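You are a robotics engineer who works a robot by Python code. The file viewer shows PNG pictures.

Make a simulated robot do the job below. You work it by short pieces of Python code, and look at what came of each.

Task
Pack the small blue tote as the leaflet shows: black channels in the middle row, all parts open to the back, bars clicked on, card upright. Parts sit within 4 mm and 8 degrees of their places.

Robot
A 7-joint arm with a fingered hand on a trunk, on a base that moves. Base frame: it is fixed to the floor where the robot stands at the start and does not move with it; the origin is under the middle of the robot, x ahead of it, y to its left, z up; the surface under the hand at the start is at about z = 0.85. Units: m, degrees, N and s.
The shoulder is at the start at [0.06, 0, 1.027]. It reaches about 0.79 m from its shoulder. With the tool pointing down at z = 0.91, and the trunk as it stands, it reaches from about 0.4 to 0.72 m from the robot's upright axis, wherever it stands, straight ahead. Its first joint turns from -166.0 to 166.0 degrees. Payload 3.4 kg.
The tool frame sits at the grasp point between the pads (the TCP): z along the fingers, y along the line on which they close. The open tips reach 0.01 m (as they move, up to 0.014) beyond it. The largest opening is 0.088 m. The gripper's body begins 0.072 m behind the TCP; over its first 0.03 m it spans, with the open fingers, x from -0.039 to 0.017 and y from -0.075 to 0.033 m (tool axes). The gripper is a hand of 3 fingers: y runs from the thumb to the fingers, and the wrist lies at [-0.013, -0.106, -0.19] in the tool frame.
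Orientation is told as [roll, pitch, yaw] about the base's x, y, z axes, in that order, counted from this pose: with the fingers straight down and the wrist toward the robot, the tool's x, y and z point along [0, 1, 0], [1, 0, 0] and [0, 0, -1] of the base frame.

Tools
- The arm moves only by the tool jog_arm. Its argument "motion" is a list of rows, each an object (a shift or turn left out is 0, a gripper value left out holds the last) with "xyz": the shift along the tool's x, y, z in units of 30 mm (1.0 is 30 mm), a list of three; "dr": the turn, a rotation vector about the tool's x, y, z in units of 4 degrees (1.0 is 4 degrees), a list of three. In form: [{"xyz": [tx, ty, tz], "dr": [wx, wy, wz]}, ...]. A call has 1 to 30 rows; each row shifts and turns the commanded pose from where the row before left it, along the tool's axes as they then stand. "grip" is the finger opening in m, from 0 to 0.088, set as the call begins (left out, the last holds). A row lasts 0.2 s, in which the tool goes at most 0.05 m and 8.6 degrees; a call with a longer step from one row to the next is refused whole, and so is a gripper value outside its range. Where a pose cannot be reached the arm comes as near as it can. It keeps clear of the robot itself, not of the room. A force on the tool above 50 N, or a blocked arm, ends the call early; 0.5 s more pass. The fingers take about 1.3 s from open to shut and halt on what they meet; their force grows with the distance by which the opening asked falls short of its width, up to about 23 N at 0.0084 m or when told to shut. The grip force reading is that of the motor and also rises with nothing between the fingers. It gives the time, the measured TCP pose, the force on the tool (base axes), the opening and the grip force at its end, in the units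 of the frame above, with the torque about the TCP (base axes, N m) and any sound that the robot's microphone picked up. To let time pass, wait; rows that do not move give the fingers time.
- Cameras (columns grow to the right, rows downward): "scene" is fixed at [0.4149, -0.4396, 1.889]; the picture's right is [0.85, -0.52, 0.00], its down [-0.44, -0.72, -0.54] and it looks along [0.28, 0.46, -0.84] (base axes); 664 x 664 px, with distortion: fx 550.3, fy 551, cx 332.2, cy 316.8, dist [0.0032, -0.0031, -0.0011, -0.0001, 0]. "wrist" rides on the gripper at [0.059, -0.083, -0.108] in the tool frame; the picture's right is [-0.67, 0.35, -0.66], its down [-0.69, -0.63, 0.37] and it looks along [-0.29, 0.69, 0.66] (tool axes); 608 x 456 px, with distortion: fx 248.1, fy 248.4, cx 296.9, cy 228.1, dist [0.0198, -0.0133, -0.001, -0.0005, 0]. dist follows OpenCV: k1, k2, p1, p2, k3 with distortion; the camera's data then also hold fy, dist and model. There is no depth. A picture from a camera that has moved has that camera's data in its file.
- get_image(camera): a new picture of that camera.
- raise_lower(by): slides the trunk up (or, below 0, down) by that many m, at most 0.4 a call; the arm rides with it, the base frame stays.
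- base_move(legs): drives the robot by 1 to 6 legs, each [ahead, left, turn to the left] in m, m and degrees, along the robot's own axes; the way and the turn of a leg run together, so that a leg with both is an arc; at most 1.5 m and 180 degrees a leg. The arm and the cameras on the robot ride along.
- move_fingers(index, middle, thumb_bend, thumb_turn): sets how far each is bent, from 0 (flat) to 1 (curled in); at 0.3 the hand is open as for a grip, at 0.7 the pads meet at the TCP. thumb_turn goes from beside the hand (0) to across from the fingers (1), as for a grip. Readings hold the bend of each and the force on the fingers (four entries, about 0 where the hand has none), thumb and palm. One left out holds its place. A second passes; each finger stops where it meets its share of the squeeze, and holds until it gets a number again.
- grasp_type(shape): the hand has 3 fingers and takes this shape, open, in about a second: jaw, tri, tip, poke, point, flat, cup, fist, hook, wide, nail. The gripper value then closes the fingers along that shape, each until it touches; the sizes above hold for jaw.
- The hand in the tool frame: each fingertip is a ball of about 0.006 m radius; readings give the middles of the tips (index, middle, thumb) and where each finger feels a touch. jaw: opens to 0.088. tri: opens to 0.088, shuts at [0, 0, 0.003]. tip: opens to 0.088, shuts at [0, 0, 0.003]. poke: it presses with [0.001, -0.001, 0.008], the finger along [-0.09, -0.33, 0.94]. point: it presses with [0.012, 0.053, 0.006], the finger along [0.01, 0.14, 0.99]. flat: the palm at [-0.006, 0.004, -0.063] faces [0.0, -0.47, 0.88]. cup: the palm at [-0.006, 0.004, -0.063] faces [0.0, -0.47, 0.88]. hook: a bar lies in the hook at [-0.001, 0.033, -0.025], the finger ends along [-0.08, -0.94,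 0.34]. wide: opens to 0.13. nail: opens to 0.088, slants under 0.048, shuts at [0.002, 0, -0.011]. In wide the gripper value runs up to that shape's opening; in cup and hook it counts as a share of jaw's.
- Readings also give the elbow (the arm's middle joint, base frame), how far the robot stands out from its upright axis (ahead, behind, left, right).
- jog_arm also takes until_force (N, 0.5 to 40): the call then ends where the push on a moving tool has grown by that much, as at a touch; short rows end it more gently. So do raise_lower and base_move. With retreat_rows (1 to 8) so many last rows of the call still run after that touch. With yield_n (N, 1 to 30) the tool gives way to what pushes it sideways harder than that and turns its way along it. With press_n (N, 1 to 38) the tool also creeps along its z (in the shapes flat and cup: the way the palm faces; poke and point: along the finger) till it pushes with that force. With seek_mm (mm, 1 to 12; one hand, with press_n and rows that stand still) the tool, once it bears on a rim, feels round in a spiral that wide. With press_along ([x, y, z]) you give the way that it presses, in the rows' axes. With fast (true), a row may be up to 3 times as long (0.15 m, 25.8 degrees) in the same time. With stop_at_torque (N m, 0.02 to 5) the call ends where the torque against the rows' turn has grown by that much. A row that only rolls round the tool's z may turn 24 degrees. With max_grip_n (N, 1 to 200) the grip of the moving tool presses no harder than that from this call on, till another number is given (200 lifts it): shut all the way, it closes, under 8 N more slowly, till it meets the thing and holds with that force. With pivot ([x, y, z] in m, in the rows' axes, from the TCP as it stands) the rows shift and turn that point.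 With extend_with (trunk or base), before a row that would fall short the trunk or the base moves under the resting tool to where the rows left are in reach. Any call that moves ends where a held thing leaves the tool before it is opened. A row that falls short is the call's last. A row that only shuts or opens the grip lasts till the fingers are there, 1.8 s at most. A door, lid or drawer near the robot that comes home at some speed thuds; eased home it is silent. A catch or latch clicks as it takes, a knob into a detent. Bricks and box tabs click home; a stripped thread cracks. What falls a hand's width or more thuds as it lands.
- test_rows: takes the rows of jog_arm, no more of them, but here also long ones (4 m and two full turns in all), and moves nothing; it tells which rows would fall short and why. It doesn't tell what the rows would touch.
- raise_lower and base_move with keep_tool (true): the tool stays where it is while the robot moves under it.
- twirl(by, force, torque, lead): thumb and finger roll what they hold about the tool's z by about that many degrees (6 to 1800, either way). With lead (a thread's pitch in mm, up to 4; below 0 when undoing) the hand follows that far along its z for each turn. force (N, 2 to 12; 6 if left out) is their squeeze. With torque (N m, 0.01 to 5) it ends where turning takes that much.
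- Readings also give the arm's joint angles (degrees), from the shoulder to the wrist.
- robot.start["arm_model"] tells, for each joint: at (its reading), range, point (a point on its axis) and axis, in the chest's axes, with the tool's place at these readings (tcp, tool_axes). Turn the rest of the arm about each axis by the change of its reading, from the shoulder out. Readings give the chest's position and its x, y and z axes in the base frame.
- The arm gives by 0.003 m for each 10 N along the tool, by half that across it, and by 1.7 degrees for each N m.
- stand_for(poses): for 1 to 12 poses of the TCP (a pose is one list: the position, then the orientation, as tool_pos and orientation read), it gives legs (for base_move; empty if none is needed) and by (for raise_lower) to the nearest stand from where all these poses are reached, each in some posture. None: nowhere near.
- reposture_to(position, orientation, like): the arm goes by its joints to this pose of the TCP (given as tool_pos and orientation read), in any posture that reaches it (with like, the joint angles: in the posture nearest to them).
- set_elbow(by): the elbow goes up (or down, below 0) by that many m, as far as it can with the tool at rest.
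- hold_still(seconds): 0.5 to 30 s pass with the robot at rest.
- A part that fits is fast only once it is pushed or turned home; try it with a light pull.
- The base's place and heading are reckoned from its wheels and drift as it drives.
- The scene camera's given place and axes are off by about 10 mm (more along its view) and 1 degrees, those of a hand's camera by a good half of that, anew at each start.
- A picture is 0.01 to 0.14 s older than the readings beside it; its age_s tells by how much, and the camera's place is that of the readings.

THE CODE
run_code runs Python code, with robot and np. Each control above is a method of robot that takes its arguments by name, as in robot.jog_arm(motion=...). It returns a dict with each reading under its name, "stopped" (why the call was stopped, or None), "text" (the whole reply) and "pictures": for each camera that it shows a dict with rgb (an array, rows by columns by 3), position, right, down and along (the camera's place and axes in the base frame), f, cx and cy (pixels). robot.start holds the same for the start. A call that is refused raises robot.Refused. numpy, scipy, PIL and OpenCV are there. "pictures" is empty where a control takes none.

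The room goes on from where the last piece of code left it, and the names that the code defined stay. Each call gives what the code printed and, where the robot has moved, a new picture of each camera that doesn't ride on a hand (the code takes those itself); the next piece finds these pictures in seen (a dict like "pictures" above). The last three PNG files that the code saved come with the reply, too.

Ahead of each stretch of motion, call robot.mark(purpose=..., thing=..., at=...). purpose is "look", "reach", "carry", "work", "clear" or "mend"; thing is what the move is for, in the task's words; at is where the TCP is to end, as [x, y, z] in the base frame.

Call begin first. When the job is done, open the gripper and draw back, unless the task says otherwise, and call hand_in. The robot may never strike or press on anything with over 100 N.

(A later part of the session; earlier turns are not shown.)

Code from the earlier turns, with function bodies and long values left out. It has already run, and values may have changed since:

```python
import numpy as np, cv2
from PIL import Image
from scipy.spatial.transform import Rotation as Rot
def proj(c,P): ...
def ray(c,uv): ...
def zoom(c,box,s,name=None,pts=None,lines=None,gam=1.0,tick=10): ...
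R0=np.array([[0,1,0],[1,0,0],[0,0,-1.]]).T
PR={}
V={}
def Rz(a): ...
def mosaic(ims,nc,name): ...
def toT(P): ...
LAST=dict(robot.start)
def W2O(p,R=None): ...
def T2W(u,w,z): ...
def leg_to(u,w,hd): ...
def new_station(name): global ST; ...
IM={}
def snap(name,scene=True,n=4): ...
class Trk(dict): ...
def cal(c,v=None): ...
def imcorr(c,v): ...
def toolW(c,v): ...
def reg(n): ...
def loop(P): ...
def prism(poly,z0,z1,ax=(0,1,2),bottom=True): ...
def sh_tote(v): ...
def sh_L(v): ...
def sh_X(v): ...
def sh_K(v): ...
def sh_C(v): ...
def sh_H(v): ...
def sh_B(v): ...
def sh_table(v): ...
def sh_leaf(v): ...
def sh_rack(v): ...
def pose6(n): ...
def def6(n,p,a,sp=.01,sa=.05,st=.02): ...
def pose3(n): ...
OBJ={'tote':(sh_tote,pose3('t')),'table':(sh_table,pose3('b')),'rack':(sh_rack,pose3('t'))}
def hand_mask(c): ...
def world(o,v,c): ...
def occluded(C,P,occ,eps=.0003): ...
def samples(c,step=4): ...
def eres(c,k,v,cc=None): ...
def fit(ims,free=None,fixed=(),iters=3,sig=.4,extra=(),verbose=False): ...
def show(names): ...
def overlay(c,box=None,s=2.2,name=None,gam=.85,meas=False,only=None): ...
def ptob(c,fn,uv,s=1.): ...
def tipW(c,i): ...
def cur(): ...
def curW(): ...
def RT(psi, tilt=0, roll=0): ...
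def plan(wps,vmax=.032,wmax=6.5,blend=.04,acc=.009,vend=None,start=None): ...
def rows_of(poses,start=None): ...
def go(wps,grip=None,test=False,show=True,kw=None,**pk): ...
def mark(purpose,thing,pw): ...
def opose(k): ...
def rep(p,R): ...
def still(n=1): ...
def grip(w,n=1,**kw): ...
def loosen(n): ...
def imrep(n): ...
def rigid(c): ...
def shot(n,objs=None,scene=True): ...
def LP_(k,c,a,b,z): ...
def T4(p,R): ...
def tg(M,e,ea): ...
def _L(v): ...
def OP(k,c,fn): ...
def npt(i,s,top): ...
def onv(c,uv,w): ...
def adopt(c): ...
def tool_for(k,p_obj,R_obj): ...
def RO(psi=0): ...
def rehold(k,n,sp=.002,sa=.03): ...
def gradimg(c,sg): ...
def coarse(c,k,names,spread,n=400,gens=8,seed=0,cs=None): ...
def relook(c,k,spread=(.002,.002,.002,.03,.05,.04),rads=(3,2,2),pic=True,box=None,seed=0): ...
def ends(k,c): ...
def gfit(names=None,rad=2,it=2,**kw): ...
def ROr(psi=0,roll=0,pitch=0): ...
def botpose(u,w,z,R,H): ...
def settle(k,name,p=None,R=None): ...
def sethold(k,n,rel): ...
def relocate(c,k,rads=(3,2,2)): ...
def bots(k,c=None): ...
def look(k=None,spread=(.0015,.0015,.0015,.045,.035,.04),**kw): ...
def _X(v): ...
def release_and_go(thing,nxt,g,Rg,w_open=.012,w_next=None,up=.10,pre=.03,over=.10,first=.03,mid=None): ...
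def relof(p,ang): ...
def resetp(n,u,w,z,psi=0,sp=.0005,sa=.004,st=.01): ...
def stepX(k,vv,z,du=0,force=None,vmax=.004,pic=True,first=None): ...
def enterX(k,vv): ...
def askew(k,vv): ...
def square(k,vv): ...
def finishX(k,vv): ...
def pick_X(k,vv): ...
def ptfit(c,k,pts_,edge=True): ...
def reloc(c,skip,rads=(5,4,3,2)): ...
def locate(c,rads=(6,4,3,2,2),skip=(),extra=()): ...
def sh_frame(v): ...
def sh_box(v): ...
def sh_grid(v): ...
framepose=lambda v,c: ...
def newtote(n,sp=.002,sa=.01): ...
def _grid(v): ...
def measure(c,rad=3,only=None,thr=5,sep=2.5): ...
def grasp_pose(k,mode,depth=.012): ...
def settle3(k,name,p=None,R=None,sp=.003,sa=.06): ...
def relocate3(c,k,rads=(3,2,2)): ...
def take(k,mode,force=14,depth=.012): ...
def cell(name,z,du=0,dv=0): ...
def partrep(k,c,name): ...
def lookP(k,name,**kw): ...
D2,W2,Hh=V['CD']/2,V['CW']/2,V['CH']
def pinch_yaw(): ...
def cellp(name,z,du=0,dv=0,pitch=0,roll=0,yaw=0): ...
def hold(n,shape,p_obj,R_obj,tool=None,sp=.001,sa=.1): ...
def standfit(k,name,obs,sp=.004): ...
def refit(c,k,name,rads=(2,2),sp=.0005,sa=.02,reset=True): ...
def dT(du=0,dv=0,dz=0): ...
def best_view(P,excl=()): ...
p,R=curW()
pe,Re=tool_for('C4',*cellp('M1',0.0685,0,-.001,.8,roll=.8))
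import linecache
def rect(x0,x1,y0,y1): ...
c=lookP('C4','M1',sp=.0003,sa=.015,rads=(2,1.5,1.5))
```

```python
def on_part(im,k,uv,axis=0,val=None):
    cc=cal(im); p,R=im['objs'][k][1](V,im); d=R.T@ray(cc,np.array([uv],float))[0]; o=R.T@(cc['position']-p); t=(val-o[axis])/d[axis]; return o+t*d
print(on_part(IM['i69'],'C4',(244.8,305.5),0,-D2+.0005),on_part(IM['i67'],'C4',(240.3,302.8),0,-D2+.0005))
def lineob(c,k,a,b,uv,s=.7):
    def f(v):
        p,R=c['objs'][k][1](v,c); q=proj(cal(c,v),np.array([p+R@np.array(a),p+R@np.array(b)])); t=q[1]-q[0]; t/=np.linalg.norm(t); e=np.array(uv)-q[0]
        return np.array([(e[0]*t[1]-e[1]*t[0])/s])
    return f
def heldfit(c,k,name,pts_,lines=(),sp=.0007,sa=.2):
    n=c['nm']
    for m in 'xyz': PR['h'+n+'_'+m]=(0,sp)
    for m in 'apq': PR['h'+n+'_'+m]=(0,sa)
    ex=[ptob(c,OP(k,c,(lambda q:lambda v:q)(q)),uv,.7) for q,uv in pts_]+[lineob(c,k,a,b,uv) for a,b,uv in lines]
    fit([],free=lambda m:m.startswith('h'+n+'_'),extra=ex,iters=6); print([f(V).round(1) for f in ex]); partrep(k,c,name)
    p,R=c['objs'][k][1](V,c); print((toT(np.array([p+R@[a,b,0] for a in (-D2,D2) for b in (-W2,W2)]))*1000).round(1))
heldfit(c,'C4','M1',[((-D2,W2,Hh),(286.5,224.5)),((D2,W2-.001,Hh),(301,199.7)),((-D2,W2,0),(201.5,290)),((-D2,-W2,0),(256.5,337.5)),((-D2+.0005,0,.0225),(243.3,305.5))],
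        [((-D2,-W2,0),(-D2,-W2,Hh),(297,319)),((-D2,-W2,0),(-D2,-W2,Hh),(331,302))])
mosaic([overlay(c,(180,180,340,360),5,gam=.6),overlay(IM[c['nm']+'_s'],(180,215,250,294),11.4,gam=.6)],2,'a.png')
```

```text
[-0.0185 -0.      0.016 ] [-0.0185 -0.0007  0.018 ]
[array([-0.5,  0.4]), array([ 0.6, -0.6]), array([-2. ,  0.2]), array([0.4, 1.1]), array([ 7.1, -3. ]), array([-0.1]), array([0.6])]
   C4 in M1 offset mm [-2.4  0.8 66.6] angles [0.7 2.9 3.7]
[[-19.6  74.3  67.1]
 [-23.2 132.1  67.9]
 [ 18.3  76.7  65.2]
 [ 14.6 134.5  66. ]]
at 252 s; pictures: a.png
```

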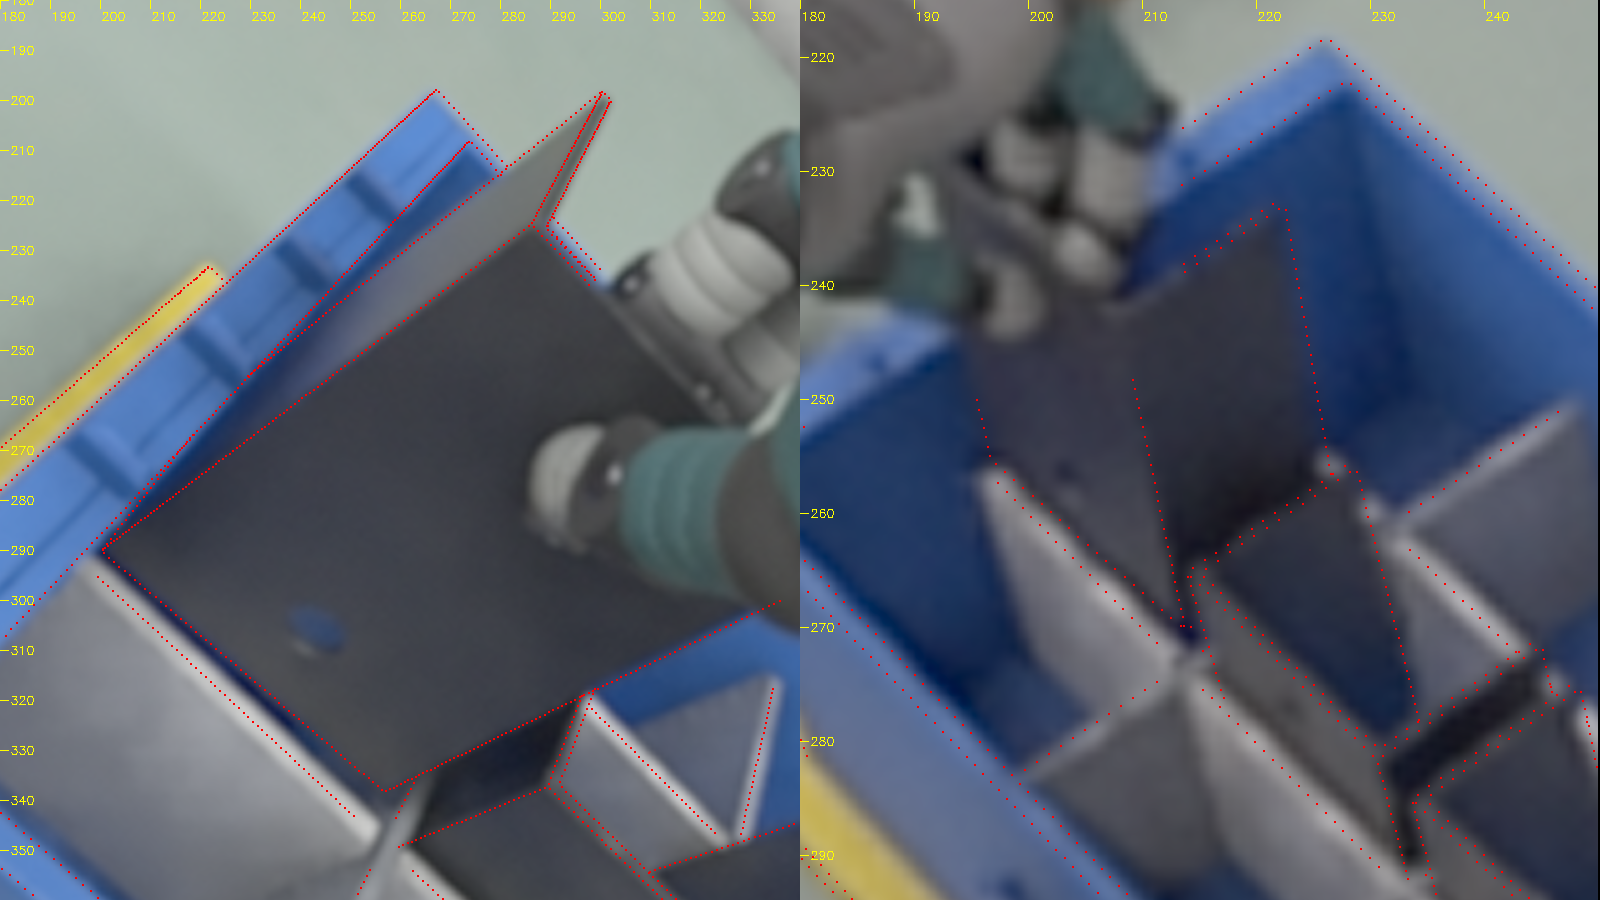

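```python
heldfit(c,'C4','M1',[((-D2,W2,Hh),(286.5,224.5)),((D2,W2-.001,Hh),(301,199.7)),((-D2,W2,0),(201.5,290)),((-D2,-W2,0),(256.5,337.5)),((-D2+.0005,0,.016),(243.3,305.5))],
        [((-D2,-W2,0),(-D2,-W2,Hh),(297,319)),((-D2,-W2,0),(-D2,-W2,Hh),(331,302))])
go([tool_for('C4',*cellp('M1',0.0672,0,-.0013,2.,roll=.5))],vmax=.003,wmax=1.5,acc=.004)
c=lookP('C4','M1',sp=.0003,sa=.015,rads=(2,1.5,1.5))
mosaic([overlay(c,(180,180,340,360),5,gam=.6),zoom(cal(c),(180,180,340,360),5,gam=.6)],2,'a.png')
```

```text
[array([-0.4,  0.2]), array([ 1., -1.]), array([-1.1, -0.6]), array([1.1, 0.3]), array([-0.2,  1.1]), array([-0.5]), array([0.4])]
   C4 in M1 offset mm [-1.7  0.7 66.7] angles [0.6 2.6 3.6]
[[-19.   74.2  67.2]
 [-22.6 132.   67.9]
 [ 18.9  76.6  65.5]
 [ 15.3 134.4  66.1]]
t 252.8 pos [0.568, 0.3272, 0.9943] ori [2.0, -12.2, 14.4] F [1.0, 0.6, -1.2] T [0.03, 0.02, -0.01] w 0.0016 gf 12.2 q [-58.2, 4.6, -0.4, 133.1, -81.0, 37.1, 121.3]  
   {'touch': [[0.0038, 0.0003, 0.0014], [-0.0078, -0.0014, 0.0025], [-0.0023, -0.0032, 0.0014]], "joints allow a turn about the tool's z of": [170.0, -30.0]}
   rows 3 err mm [-0.8 -2.   1.2] deg [ 0.11 -0.2   0.2 ] T-frame [-17.  101.6 145.5]
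i73 (860, 0.341) i73 dt [ 0.4   0.76 -0.29] dr [ 0.08  0.14 -0.09]
   C4 [ -3.1 101.9  67.4] [ 1.3   4.15 -0.46] in hand [-3.7 -3.9 78.5] sd [0.1 0.2 0.3]
   good 0.47 [5.1, 4.7, 0.1, 0.1, 10.0, 0.0]
   C4 in M1 offset mm [-3.  -1.7 67.4] angles [ 1.3  4.1 -0.5]
at 253 s; pictures: scene, a.png
```

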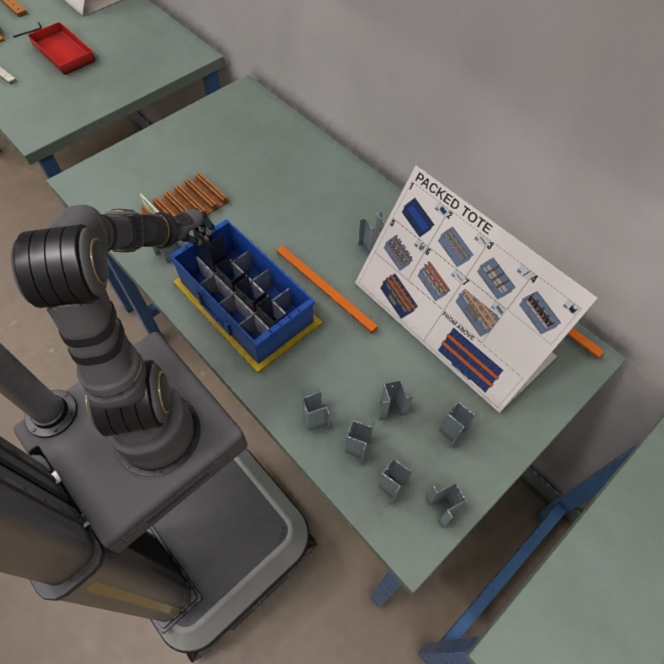

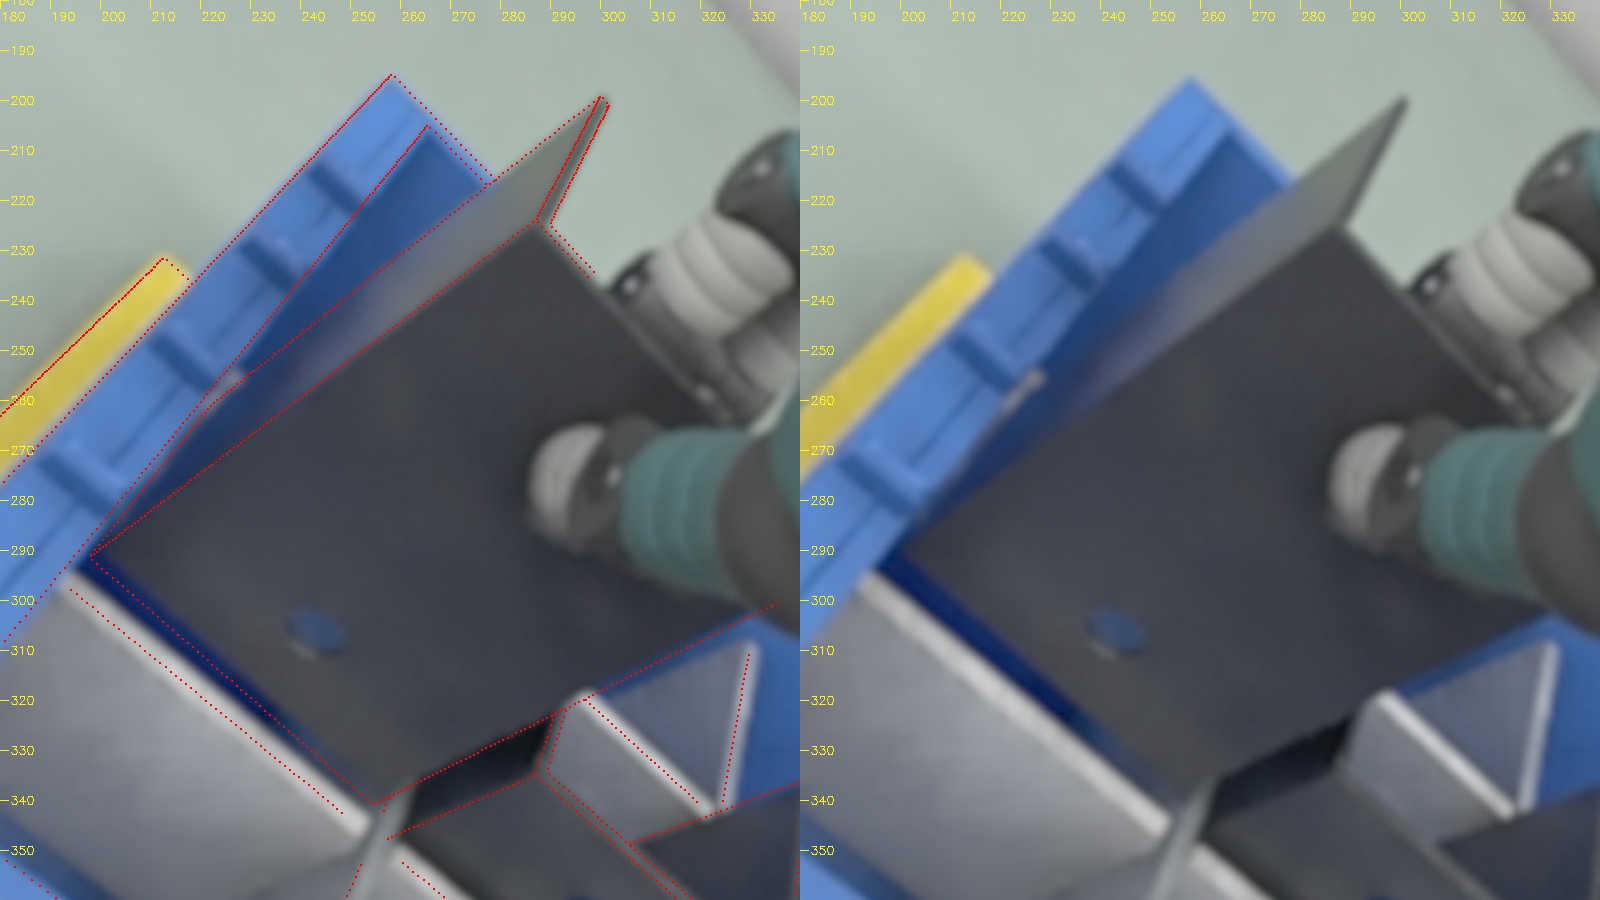

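```python
for a in 'xyzapq': V['hi73_'+a]=0.
d,e=partrep('C4',c,'M1')
p,R=curW()
mark('carry','black channel',tool_for('C4',*cell('M1',0.005))[0])
go([(p+dT(0,.0007,-.006),R),(p+dT(0,.0012,-.05),R)],vmax=.0042,blend=.002,kw=dict(until_force=3))
c=lookP('C4','M1',sp=.0002,sa=.003,rads=(1.5,1.5))
```

```text
C4 in M1 offset mm [ 0.2 -2.4 68. ] angles [0.7 1.9 0. ]
t 256.0 pos [0.568, 0.3298, 0.9432] ori [2.0, -12.2, 14.3] F [-0.3, -1.1, -1.1] T [-0.05, 0.02, 0.02] w 0.0016 gf 12.0 q [-58.6, 13.9, -0.6, 133.9, -94.1, 36.8, 138.0]  
   {'touch': [[0.0049, 0.0005, 0.0024], [-0.0078, -0.0001, 0.0023], [-0.0008, -0.0029, 0.0026]], "joints allow a turn about the tool's z of": [170.0, -30.0]}
   rows 12 err mm [-0.8  0.7 -0.6] deg [-0.08 -0.09  0.07] T-frame [-16.5 104.1  94.4]
i74 (814, 0.304) i74 dt [ 0.05 -0.28  0.15] dr [-0.04  0.11 -0.17]
   C4 [ -0.4 102.4  17.7] [ 0.63  1.88 -0.16] in hand [-4.6 -0.6 78.5] sd [0.1 0.2 0.2]
   good 0.35 [5.4, 4.7, 0.0, 0.0, 10.0, 0.0]
   C4 in M1 offset mm [-0.3 -1.2 17.7] angles [ 0.6  1.9 -0.2]
at 256 s; pictures: scene, a.png
```

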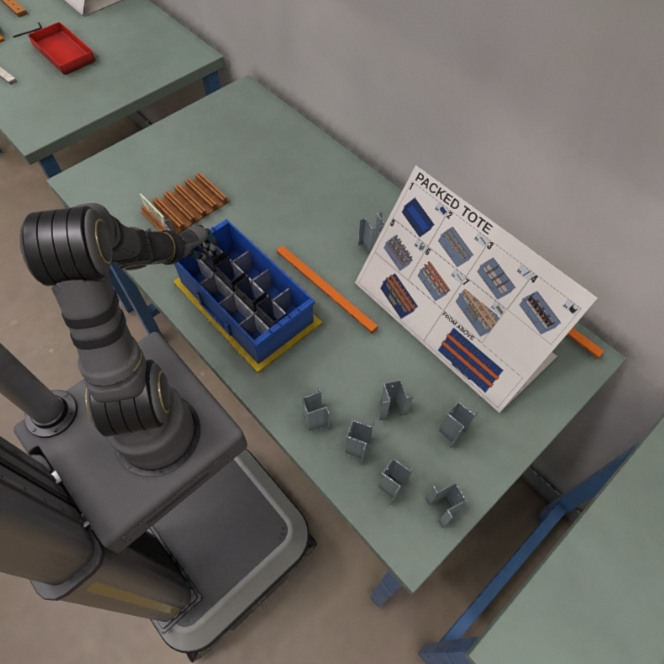

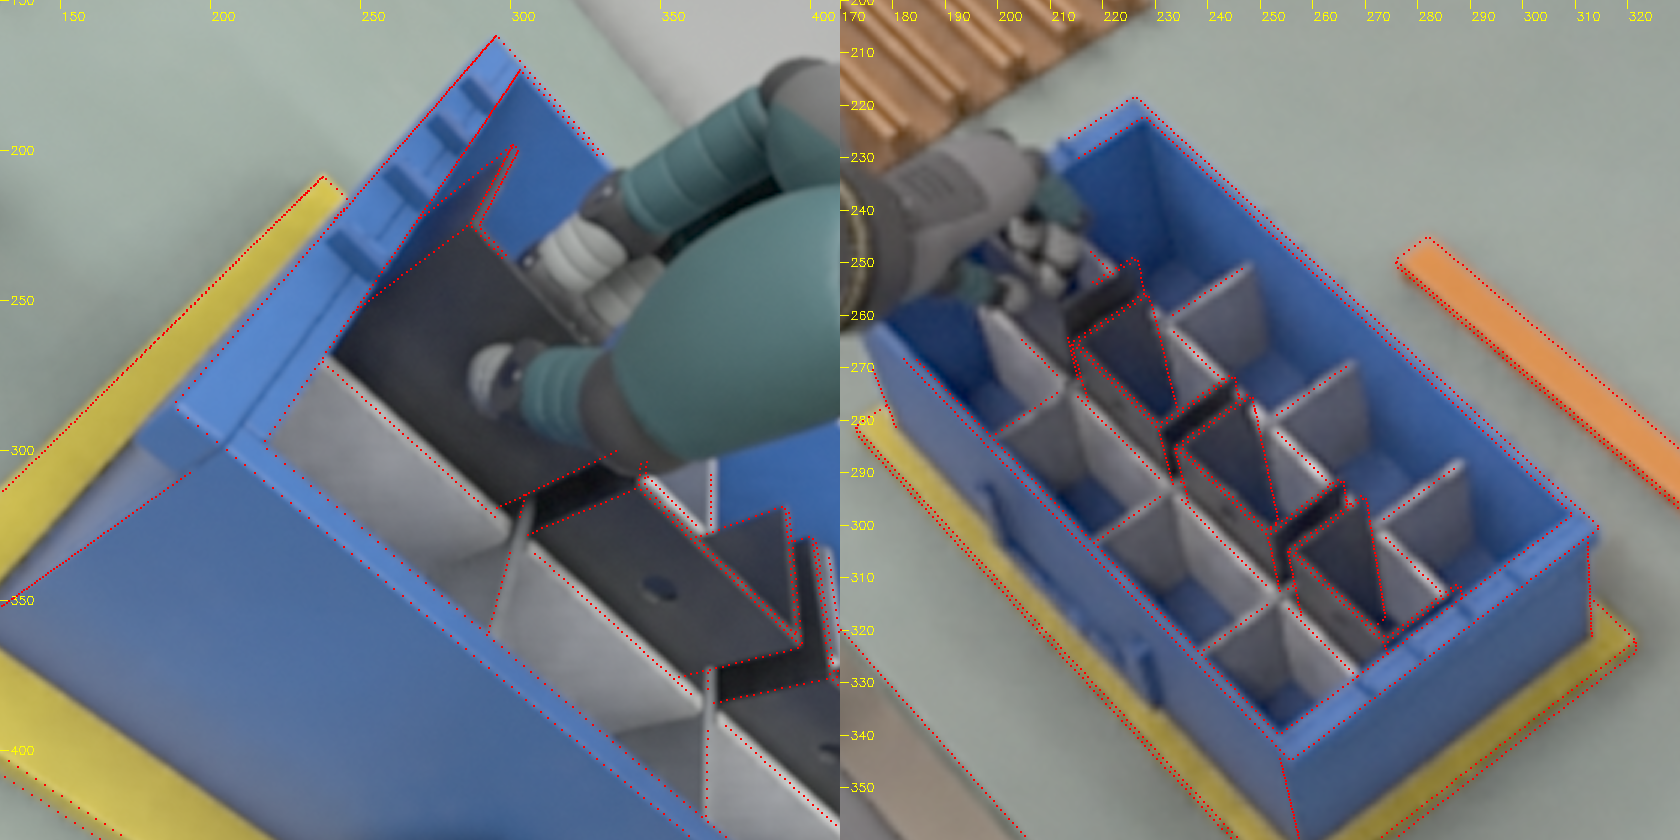

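```python
p,R=curW()
go([(p+dT(0,.0004,-.016),R)],vmax=.003,kw=dict(until_force=3))
c=lookP('C4','M1',sp=.0002,sa=.003,rads=(1.5,1.5))
```

```text
t 257.9 pos [0.5674, 0.3294, 0.93] ori [2.1, -12.3, 14.2] F [0.4, 0.1, 0.0] T [0.01, -0.02, -0.01] w 0.0027 gf 12.2 q [-58.7, 16.6, -0.4, 133.7, -97.3, 37.2, 142.2] STOP stopped in row 6: the force on the tool changed by as much as was asked; the commanded pose now lies on the row's line, as far along as the tool got
   {'touch': [[0.004, 0.0005, 0.0017], [-0.0079, 0.0005, 0.0025], [-0.001, -0.0032, 0.001]], "joints allow a turn about the tool's z of": [170.0, -40.0], 'stopped in row 6': "the force on the tool changed by as much as was asked; the commanded pose now lies on the row's line, as far along as the tool got"}
   rows 6 err mm [-0.8 -0.1  2.5] deg [ 0.18 -0.18  0.12] T-frame [-17.2 103.9  81.2]
i75 (727, 0.38) i75 dt [-0.21 -0.01  0.3 ] dr [0.13 0.17 0.04]
   C4 [ -1.3 102.9   4.6] [ 0.85  1.83 -0.02] in hand [-4.7 -0.6 78.5] sd [0.1 0.2 0.2]
   good 0.32 [5.5, 4.4, 0.0, 0.0, 10.1, 0.0]
   C4 in M1 offset mm [-1.2 -0.7  4.6] angles [ 0.8  1.8 -0. ]
at 258 s; pictures: scene, a.png
```

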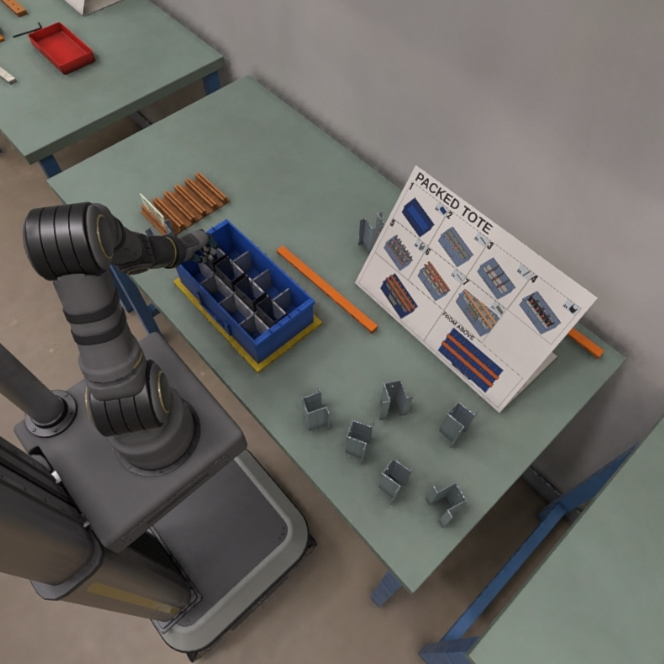

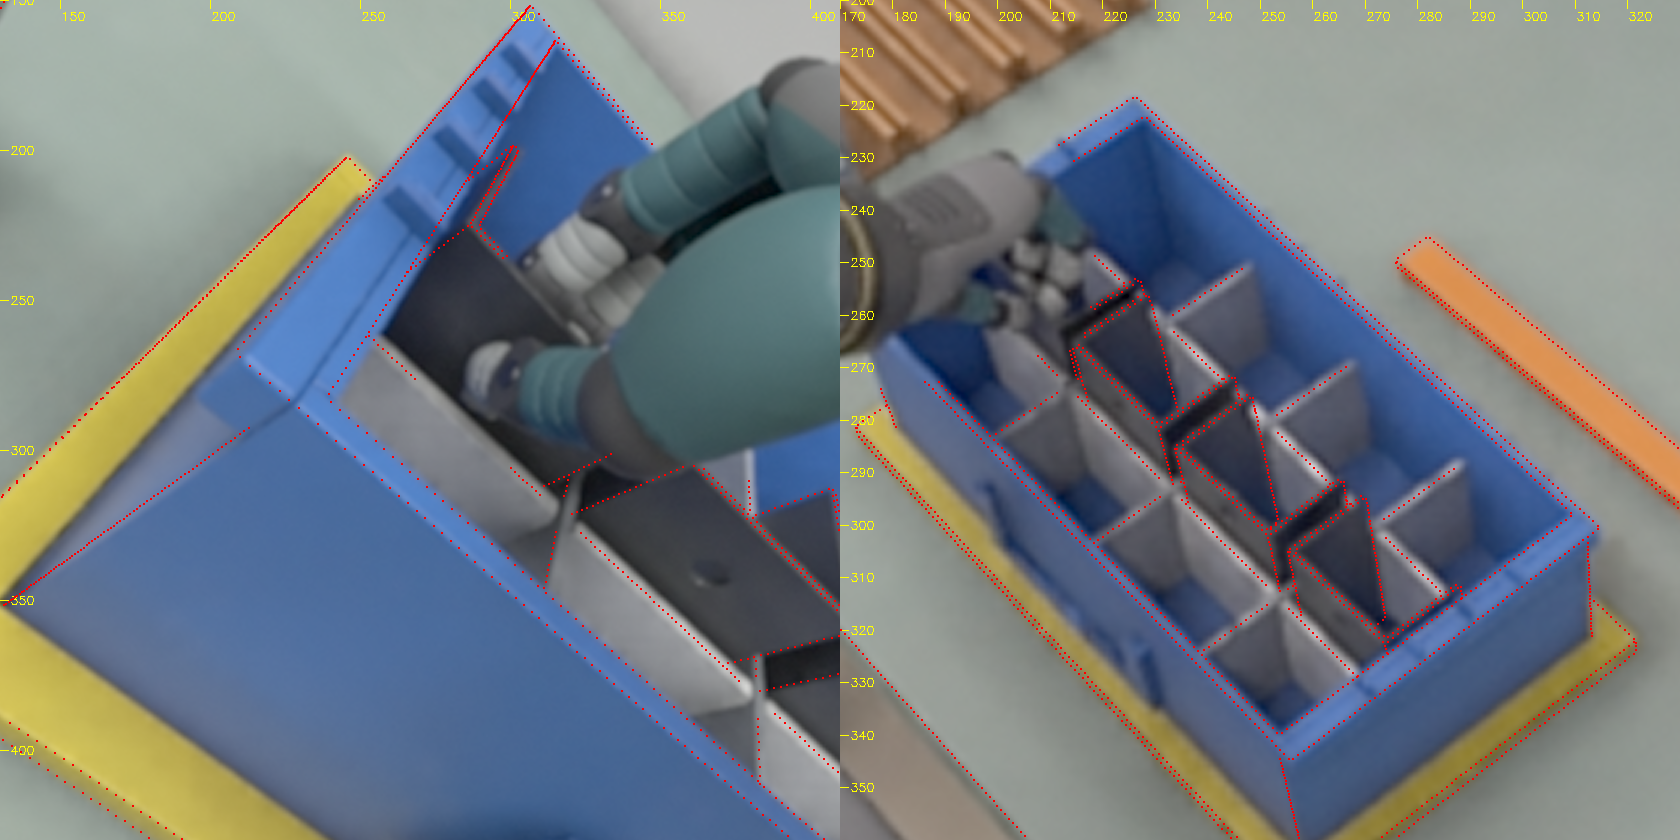

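```python
print([k for k in IM['i51'].keys()])
mosaic([zoom(cal(IM[n]),(250,165,400,350),4,gam=.7) for n in ('i53','i51','i59','i72')],4,'a.png')
for n in ('i53','i51','i59','i72'):
    print(n,IM[n].get('tips'),IM[n].get('w'))
```

```text
['position', 'right', 'down', 'along', 'f', 'cx', 'cy', 'fy', 'dist', 'model', 'age_s', 'rgb', 'sd', 'flt', 'st', 'bxy', 'rd', 'nm', 'raw', '_R', 'objs', 'M', 'good', 'd', 'e']
i53 None None
i51 None None
i59 None None
i72 None None
at 258 s; pictures: none, as the robot has not moved
```

```python
im=np.concatenate([zoom(cal(IM[n]),(255,165,385,350),3.7,gam=.7) for n in ('i53','i51','i59','i72')],1); Image.fromarray(im).save('hand.png')
print(IM['i51']['rd'].keys() if hasattr(IM['i51']['rd'],'keys') else IM['i51']['rd'])
```

```text
dict_keys(['stopped', 'text', 'time_s', 'tool_pos', 'orientation', 'force', 'ft_torque', 'gripper_width', 'grip_force', 'shape', 'bend', 'finger forces', 'fingertips', 'joint angles', 'elbow', 'trunk travel left (down, up)', 'robot x, y, heading', 'stands out', 'chest position', 'chest axes', 'pictures', 'arm_model', "joints allow a turn about the tool's z of", 'mean force', 'touch', 'stopped in row 6', 'stopped in row 7', 'stopped in row 14', 'stopped in row 11', 'stopped in row 12', 'stopped in row 8'])
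at 258 s; pictures: hand.png
```

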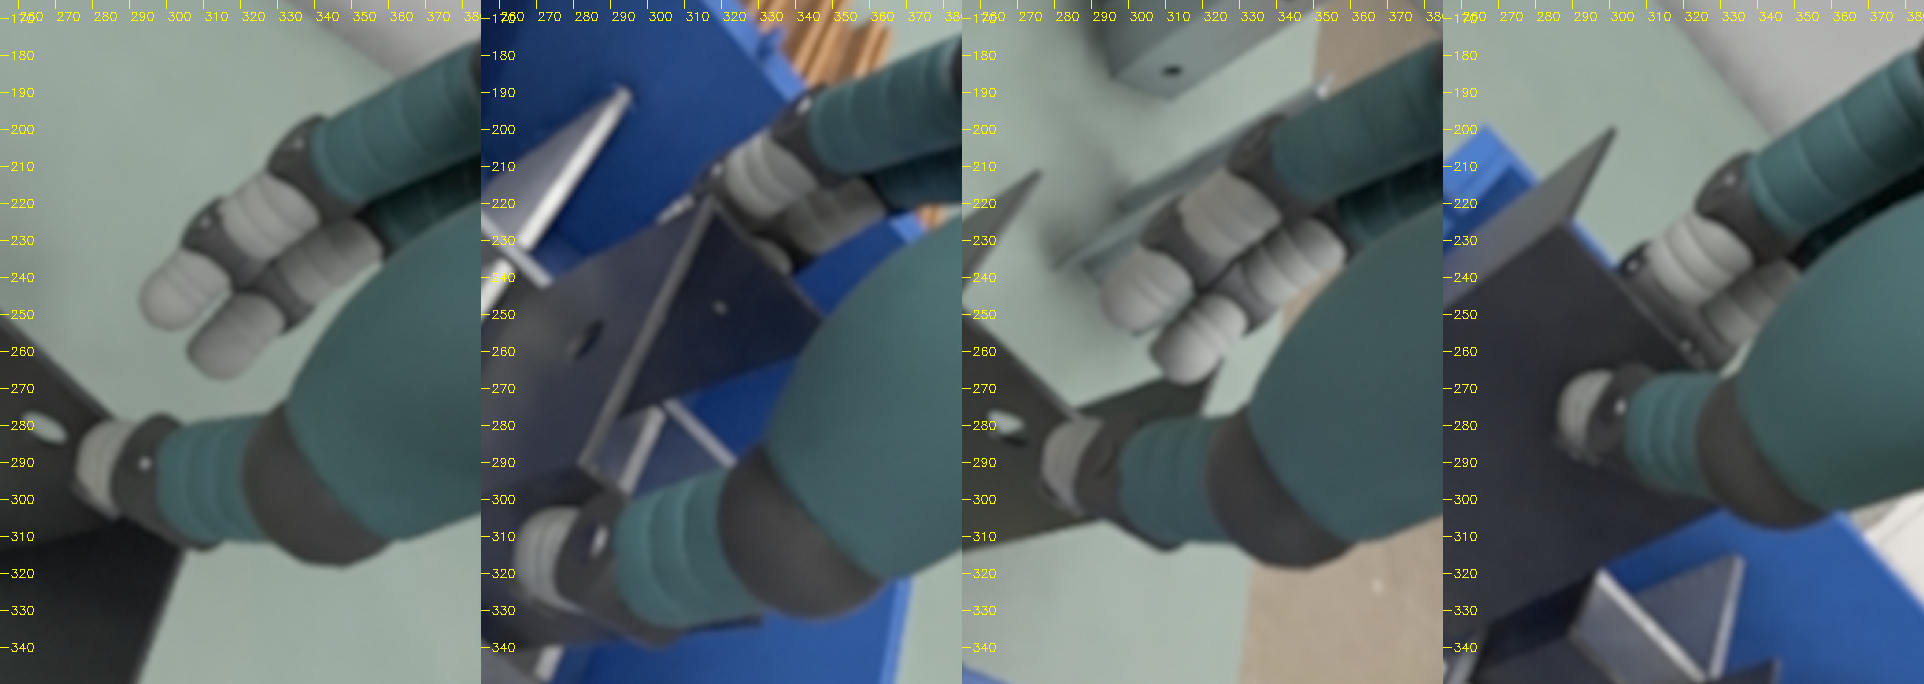

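```python
def tool_ray(im,uv):
    cc=cal(im); p,R=toolW(im,V); return R.T@(cc['position']-p),R.T@ray(cc,np.array([uv],float))[0]
def on_x(im,uv,x,rpx):
    o,d=tool_ray(im,uv); t=(x-o[0])/d[0]; P=o+t*d; return (P*1000).round(1),round(rpx/248*np.linalg.norm(P-o)*1000,1)
im=IM['i53']; print(im['rd']['fingertips'],im['rd']['gripper_width'])
for nm,uv,xs,r in [('itip',(301.5,245.5),(.005,),9.3),('DIP',(314,230.5),(.005,.0065,.008),10.5),('PIP',(339,209),(.007,.009,.011),12.5),('ttip',(288,291),(0,),12.5),('IP',(300,293),(-.003,-.0015,0,.002),16),('MCP',(343,294),(-.006,-.003,0,.003),24)]:
    print(nm,[on_x(im,uv,x,r) for x in xs])
im=IM['i51']; print(im['rd']['fingertips'],im['rd']['gripper_width'])
for nm,uv,xs,r in [('DIP',(322,218),(.005,.0065,.008),10),('PIP',(344,200),(.007,.009,.011),11.5),('ttip',(278,315),(0,),13.5),('IP',(292,316),(-.003,-.0015,0,.002),18),('MCP',(345,306),(-.006,-.003,0,.003),26)]:
    print(nm,[on_x(im,uv,x,r) for x in xs])
for n in ('i54_s','i67_s','i53_s'):
    print(n,IM[n]['rd']['gripper_width'] if 'rd' in IM[n] else None)
```

```text
[[0.0049, 0.0162, 0.0033], [-0.0091, 0.0155, 0.0039], [-0.0006, -0.0164, 0.0027]] 0.0194
itip [(array([ 5. , 16.4,  3.1]), np.float64(6.1))]
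DIP [(array([ 5. , 27.9, -3.5]), np.float64(7.0)), (array([ 6.5, 24.9, -6.2]), np.float64(6.8)), (array([ 8. , 21.8, -8.9]), np.float64(6.7))]
PIP [(array([  7. ,  35.4, -24.6]), np.float64(8.0)), (array([  9. ,  30.9, -27.5]), np.float64(7.7)), (array([ 11. ,  26.4, -30.5]), np.float64(7.4))]
ttip [(array([  0. , -16.5,   3. ]), np.float64(7.3))]
IP [(array([ -3. , -17.4,  -4.7]), np.float64(9.1)), (array([ -1.5, -19. ,  -7. ]), np.float64(8.9)), (array([  0. , -20.6,  -9.4]), np.float64(8.7)), (array([  2. , -22.8, -12.5]), np.float64(8.4))]
MCP [(array([ -6. , -22.2, -33.9]), np.float64(11.6)), (array([ -3. , -25.1, -37.1]), np.float64(11.1)), (array([ -0. , -28.1, -40.3]), np.float64(10.6)), (array([  3. , -31. , -43.5]), np.float64(10.1))]
[[0.0051, 0.0323, 0.0033], [-0.0089, 0.032, 0.0031], [0.0006, -0.0332, 0.0024]] 0.0523
DIP [(array([ 5. , 39.9, -6.3]), np.float64(7.0)), (array([ 6.5, 36.5, -8.9]), np.float64(6.8)), (array([  8. ,  33.2, -11.5]), np.float64(6.6))]
PIP [(array([  7. ,  44.3, -26.1]), np.float64(7.7)), (array([  9. ,  39.5, -29. ]), np.float64(7.4)), (array([ 11. ,  34.7, -31.9]), np.float64(7.1))]
ttip [(array([ -0. , -32.1,   2. ]), np.float64(7.5))]
IP [(array([ -3. , -31.8,  -6.1]), np.float64(9.6)), (array([ -1.5, -33.1,  -8.4]), np.float64(9.4)), (array([  0. , -34.4, -10.7]), np.float64(9.2)), (array([  2. , -36.2, -13.7]), np.float64(8.9))]
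MCP [(array([ -6. , -29.2, -37. ]), np.float64(12.0)), (array([ -3. , -31.8, -40. ]), np.float64(11.5)), (array([  0. , -34.4, -43.1]), np.float64(10.9)), (array([  3. , -37. , -46.2]), np.float64(10.4))]
i54_s 0.0
i67_s 0.0008
i53_s 0.0194
at 258 s; pictures: none, as the robot has not moved
```

```python
def hat_grasp(k,mode,depth=.010,tilt=0):
    p,R=opose(k); off,dy={'x+':(-.004,90),'x-':(-.0015,-90)}[mode]
    Rg=R@Rz(np.radians(dy))@Rot.from_euler('y',tilt,degrees=True).as_matrix()@R0
    return p+R@[off,0,V['HH']-depth-.003]-Rg@[0,0,.003],Rg
def keepadopt(fn):
    keep=(list(LAST['tool_pos']),list(LAST['orientation'])); fn(); LAST['tool_pos'],LAST['orientation']=keep
print({k:round(V[k],4) for k in V if k[0]=='H' and len(k)==2})
settle3('C4','C4f',*cell('M1',0.005,-.001,-.001))
p,R=curW()
mark('clear','black channel',p+[0,0,.03])
grip(.012)
go([(p+[0,0,.03],R)],vmax=.012,acc=.006,vend=.012,show=False)
cr=shot('r_C4')
g,Rg=hat_grasp('H1','x-',.007,8); print(rep(g,Rg))
mark('reach','grey bracket',g)
go([(p+[0,0,.065],R),(g+[0,0,.065],Rg),(g+[0,0,.03],Rg)],blend=.025,grip=.052)
c=look(pic=False)
relocate3(c,'H1')
keepadopt(lambda:locate(cr,rads=(3,2,2),extra=('C4f',))); partrep('C4',cr,'M1')
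mosaic([overlay(c,(130,150,410,430),3,gam=.6),overlay(cr,(130,150,410,430),3,gam=.6)],2,'a.png')
```

```text
{'HW': np.float64(0.0336), 'HD': np.float64(0.0374), 'HF': np.float64(0.0585), 'HH': np.float64(0.0909)}
t 259.2 pos [0.5674, 0.3294, 0.9302] ori [2.1, -12.3, 14.2] F [-0.2, 0.6, 0.0] T [0.0, 0.0, -0.01] w 0.0115 gf 0.1 q [-58.7, 16.6, -0.4, 133.7, -97.3, 37.2, 142.2]  
   {'mean force': [-0.23, -0.24, 0.13], "joints allow a turn about the tool's z of": [170.0, -40.0]}
   tips [[0.005, 0.01, 0.0031], [-0.0089, 0.0108, 0.0031], [-0.0007, -0.0118, 0.0016]] [0.1, 0.0, 0.1, 0.0, 0.0, 0.1]
(array([-47.4, 227.1,  83.9]), array([-172. ,    0. ,   83.6]))
t 263.1 pos [0.512, 0.4442, 0.9623] ori [-0.3, 8.0, 4.9] F [-0.1, -0.6, 0.9] T [0.0, 0.02, 0.04] w 0.0512 gf 0.1 q [-57.9, 30.4, 9.0, 94.8, -41.3, 52.9, 95.9]  
   {"joints allow a turn about the tool's z of": [80.0, -190.0]}
   rows 10 err mm [-2.  -0.3 -0.4] deg [-0.3  -0.02  0.26] T-frame [-49.5 227.2 113.5]
i76 (636, 0.278) i76 dt [ 0.17  0.37 -0.73] dr [0.07 0.01 0.03]
(690, 0.23) H1 [-48.1 229.   -0.4] [-0.12  0.   83.12] tool [-49.3 227.3 112.5] [-171.88    0.19   83.83]
(856, 0.387) r_C4 dt [-0.   -0.    0.24] dr [-0.01  0.14  0.  ]
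B_x=1.88(0.62) B_y=4.90(0.59) B_a=-0.16(0.08)
   C4 in M1 offset mm [-1.5 -1.6  5. ] angles [-0.   0.  -1.9]
at 263 s; pictures: scene, a.png
```

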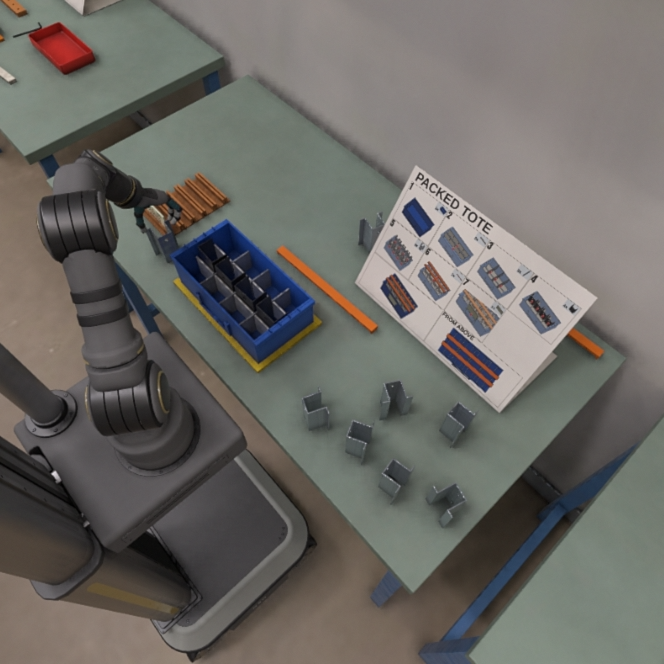

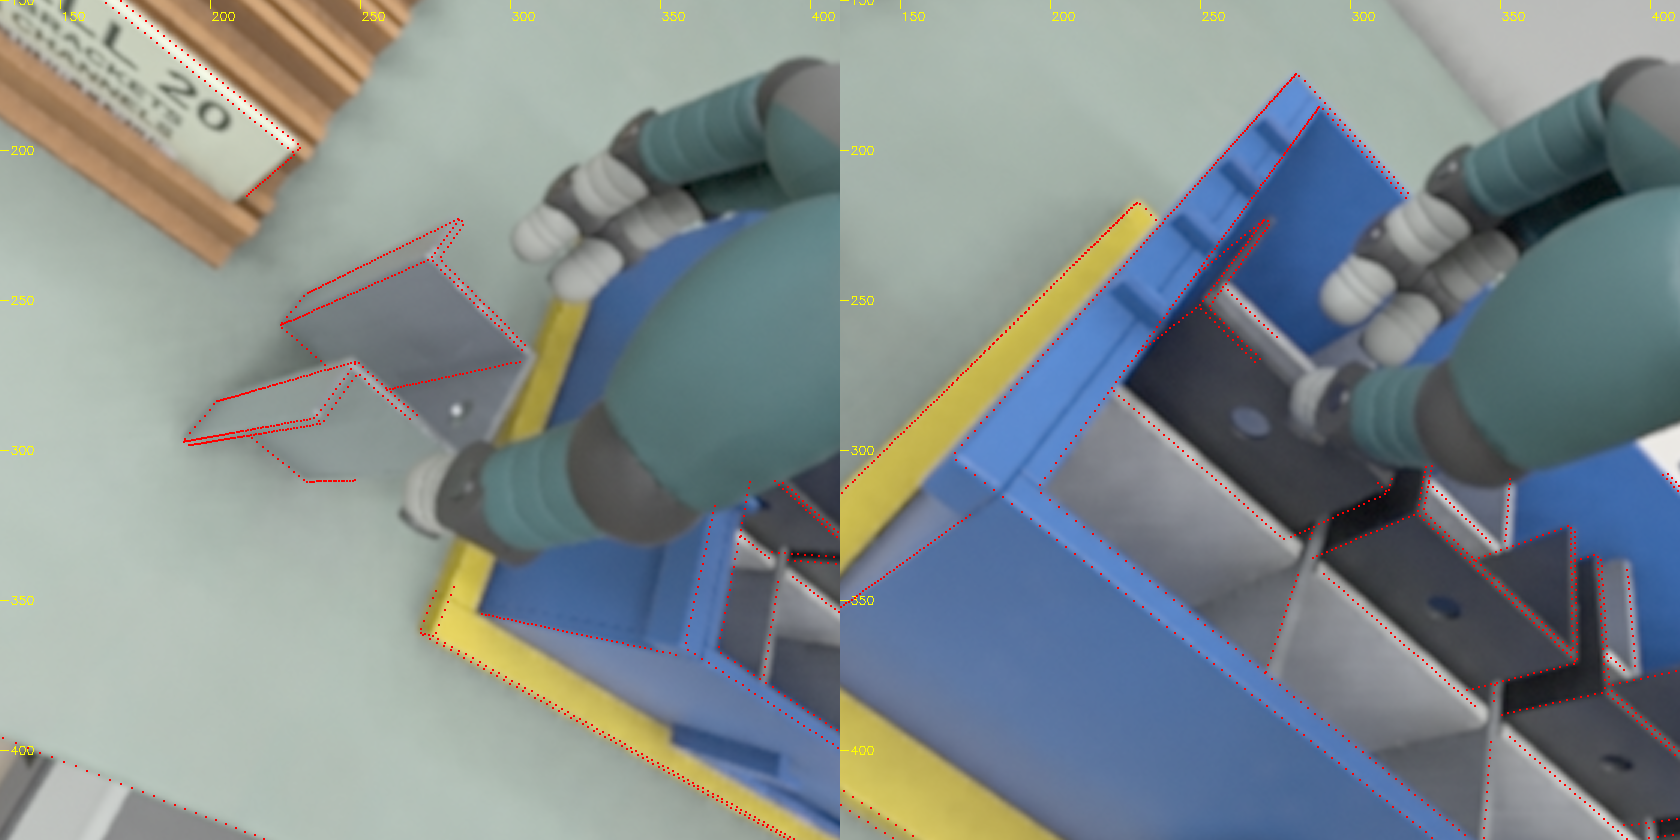

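```python
def take_hat(k,mode,depth=.010,tilt=0,force=14):
    g,Rg=hat_grasp(k,mode,depth,tilt)
    go([(g,Rg)],vmax=.012,acc=.005)
    r=grip(0,max_grip_n=force)
    p,R=opose(k); pt,Rt=curW(); f=np.array(LAST['fingertips']); ym=((f[0,1]+f[1,1])/2+f[2,1])/2
    OBJ[k]=hold('h'+k,OBJ[k][0],p,R); a,B=OBJ[k][1].rel(V); q=a+B@[0,0,V['HH']-depth-.003]
    print('   grip point in hand',(q*1000).round(1),'tips mid y',round(ym*1000,1)); return r
take_hat('H1','x-',.007,8)
p,R=curW()
pe,Re=tool_for('H1',*cellp('B1',0.120,0,-.003))
mark('carry','grey bracket',tool_for('H1',*cell('B1',0.005))[0])
wps=[(p+[0,0,.125],R),(pe,Re)]
go(wps,test=True,blend=.015,wmax=7)
go(wps,blend=.015,wmax=7)
c=lookP('H1','B1',sp=.001,sa=.05,rads=(5,4,3,2,2))
```

```text
t 264.4 pos [0.5154, 0.4432, 0.9342] ori [-0.2, 8.0, 4.4] F [-0.6, -0.5, -0.4] T [0.02, -0.02, -0.03] w 0.0512 gf 0.0 q [-58.7, 33.5, 7.7, 95.6, -43.1, 49.8, 99.2]  
   {"joints allow a turn about the tool's z of": [80.0, -190.0]}
   rows 5 err mm [ 1.7 -0.4  1.9] deg [-0.21  0.11  0.07] T-frame [-46.4 226.8  85.4]
t 266.8 pos [0.5141, 0.4444, 0.9339] ori [-0.2, 8.0, 4.4] F [0.4, 0.8, -0.3] T [-0.02, -0.06, -0.02] w 0.0281 gf 13.7 q [-58.8, 33.6, 7.7, 95.5, -43.2, 49.9, 99.3]  
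   {'mean force': [0.26, -0.05, 0.0], 'touch': [[0.0047, 0.0153, 0.0043], [-0.0088, 0.0155, 0.0039], [-0.0009, -0.0176, 0.0021]], "joints allow a turn about the tool's z of": [80.0, -190.0]}
   tips [[0.0052, 0.0196, 0.0036], [-0.0092, 0.0196, 0.0027], [-0.0002, -0.0219, 0.0024]] [8.5, 5.0, 0.0, 0.0, 13.4, 0.1]
   grip point in hand [ 0.7 -0.3  4.7] tips mid y -1.2
20 every row is in reach
fingertips at the last pose, as now bent (base frame): [[0.641, 0.318, 1.048], [0.627, 0.315, 1.048], [0.628, 0.357, 1.055]]
t 271.3 pos [0.631, 0.3363, 1.0531] ori [-0.1, 8.2, -79.1] F [0.1, 0.2, -0.6] T [-0.01, -0.02, -0.02] w 0.0281 gf 13.8 q [-48.0, 35.9, -4.7, 68.0, -17.7, 96.3, 134.5]  
   {'touch': [[0.0052, 0.0161, 0.0032], [-0.0094, 0.0163, 0.0039], [0.0, -0.0179, 0.0022]], "joints allow a turn about the tool's z of": [40.0, -100.0]}
   rows 20 err mm [-1.3 -0.5 -1.2] deg [ 0.09 -0.08 -0.39] T-frame [ 46.2  99.4 204.3]
i77 (1102, 0.226) i77 dt [ 1.87 -0.14 -0.32] dr [-0.01 -0.05  0.05]
   H1 [ 49.5 103.  119. ] [ 1.95  0.06 -0.51] in hand [ 1.5  8.3 84.6] sd [0.2 0.3 0.5]
   good 0.49 [8.0, 4.7, 0.0, 0.0, 12.8, 0.1]
   H1 in B1 offset mm [  1.2  -0.6 119. ] angles [ 2.   0.1 -0.5]
at 271 s; pictures: scene, a.png
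```

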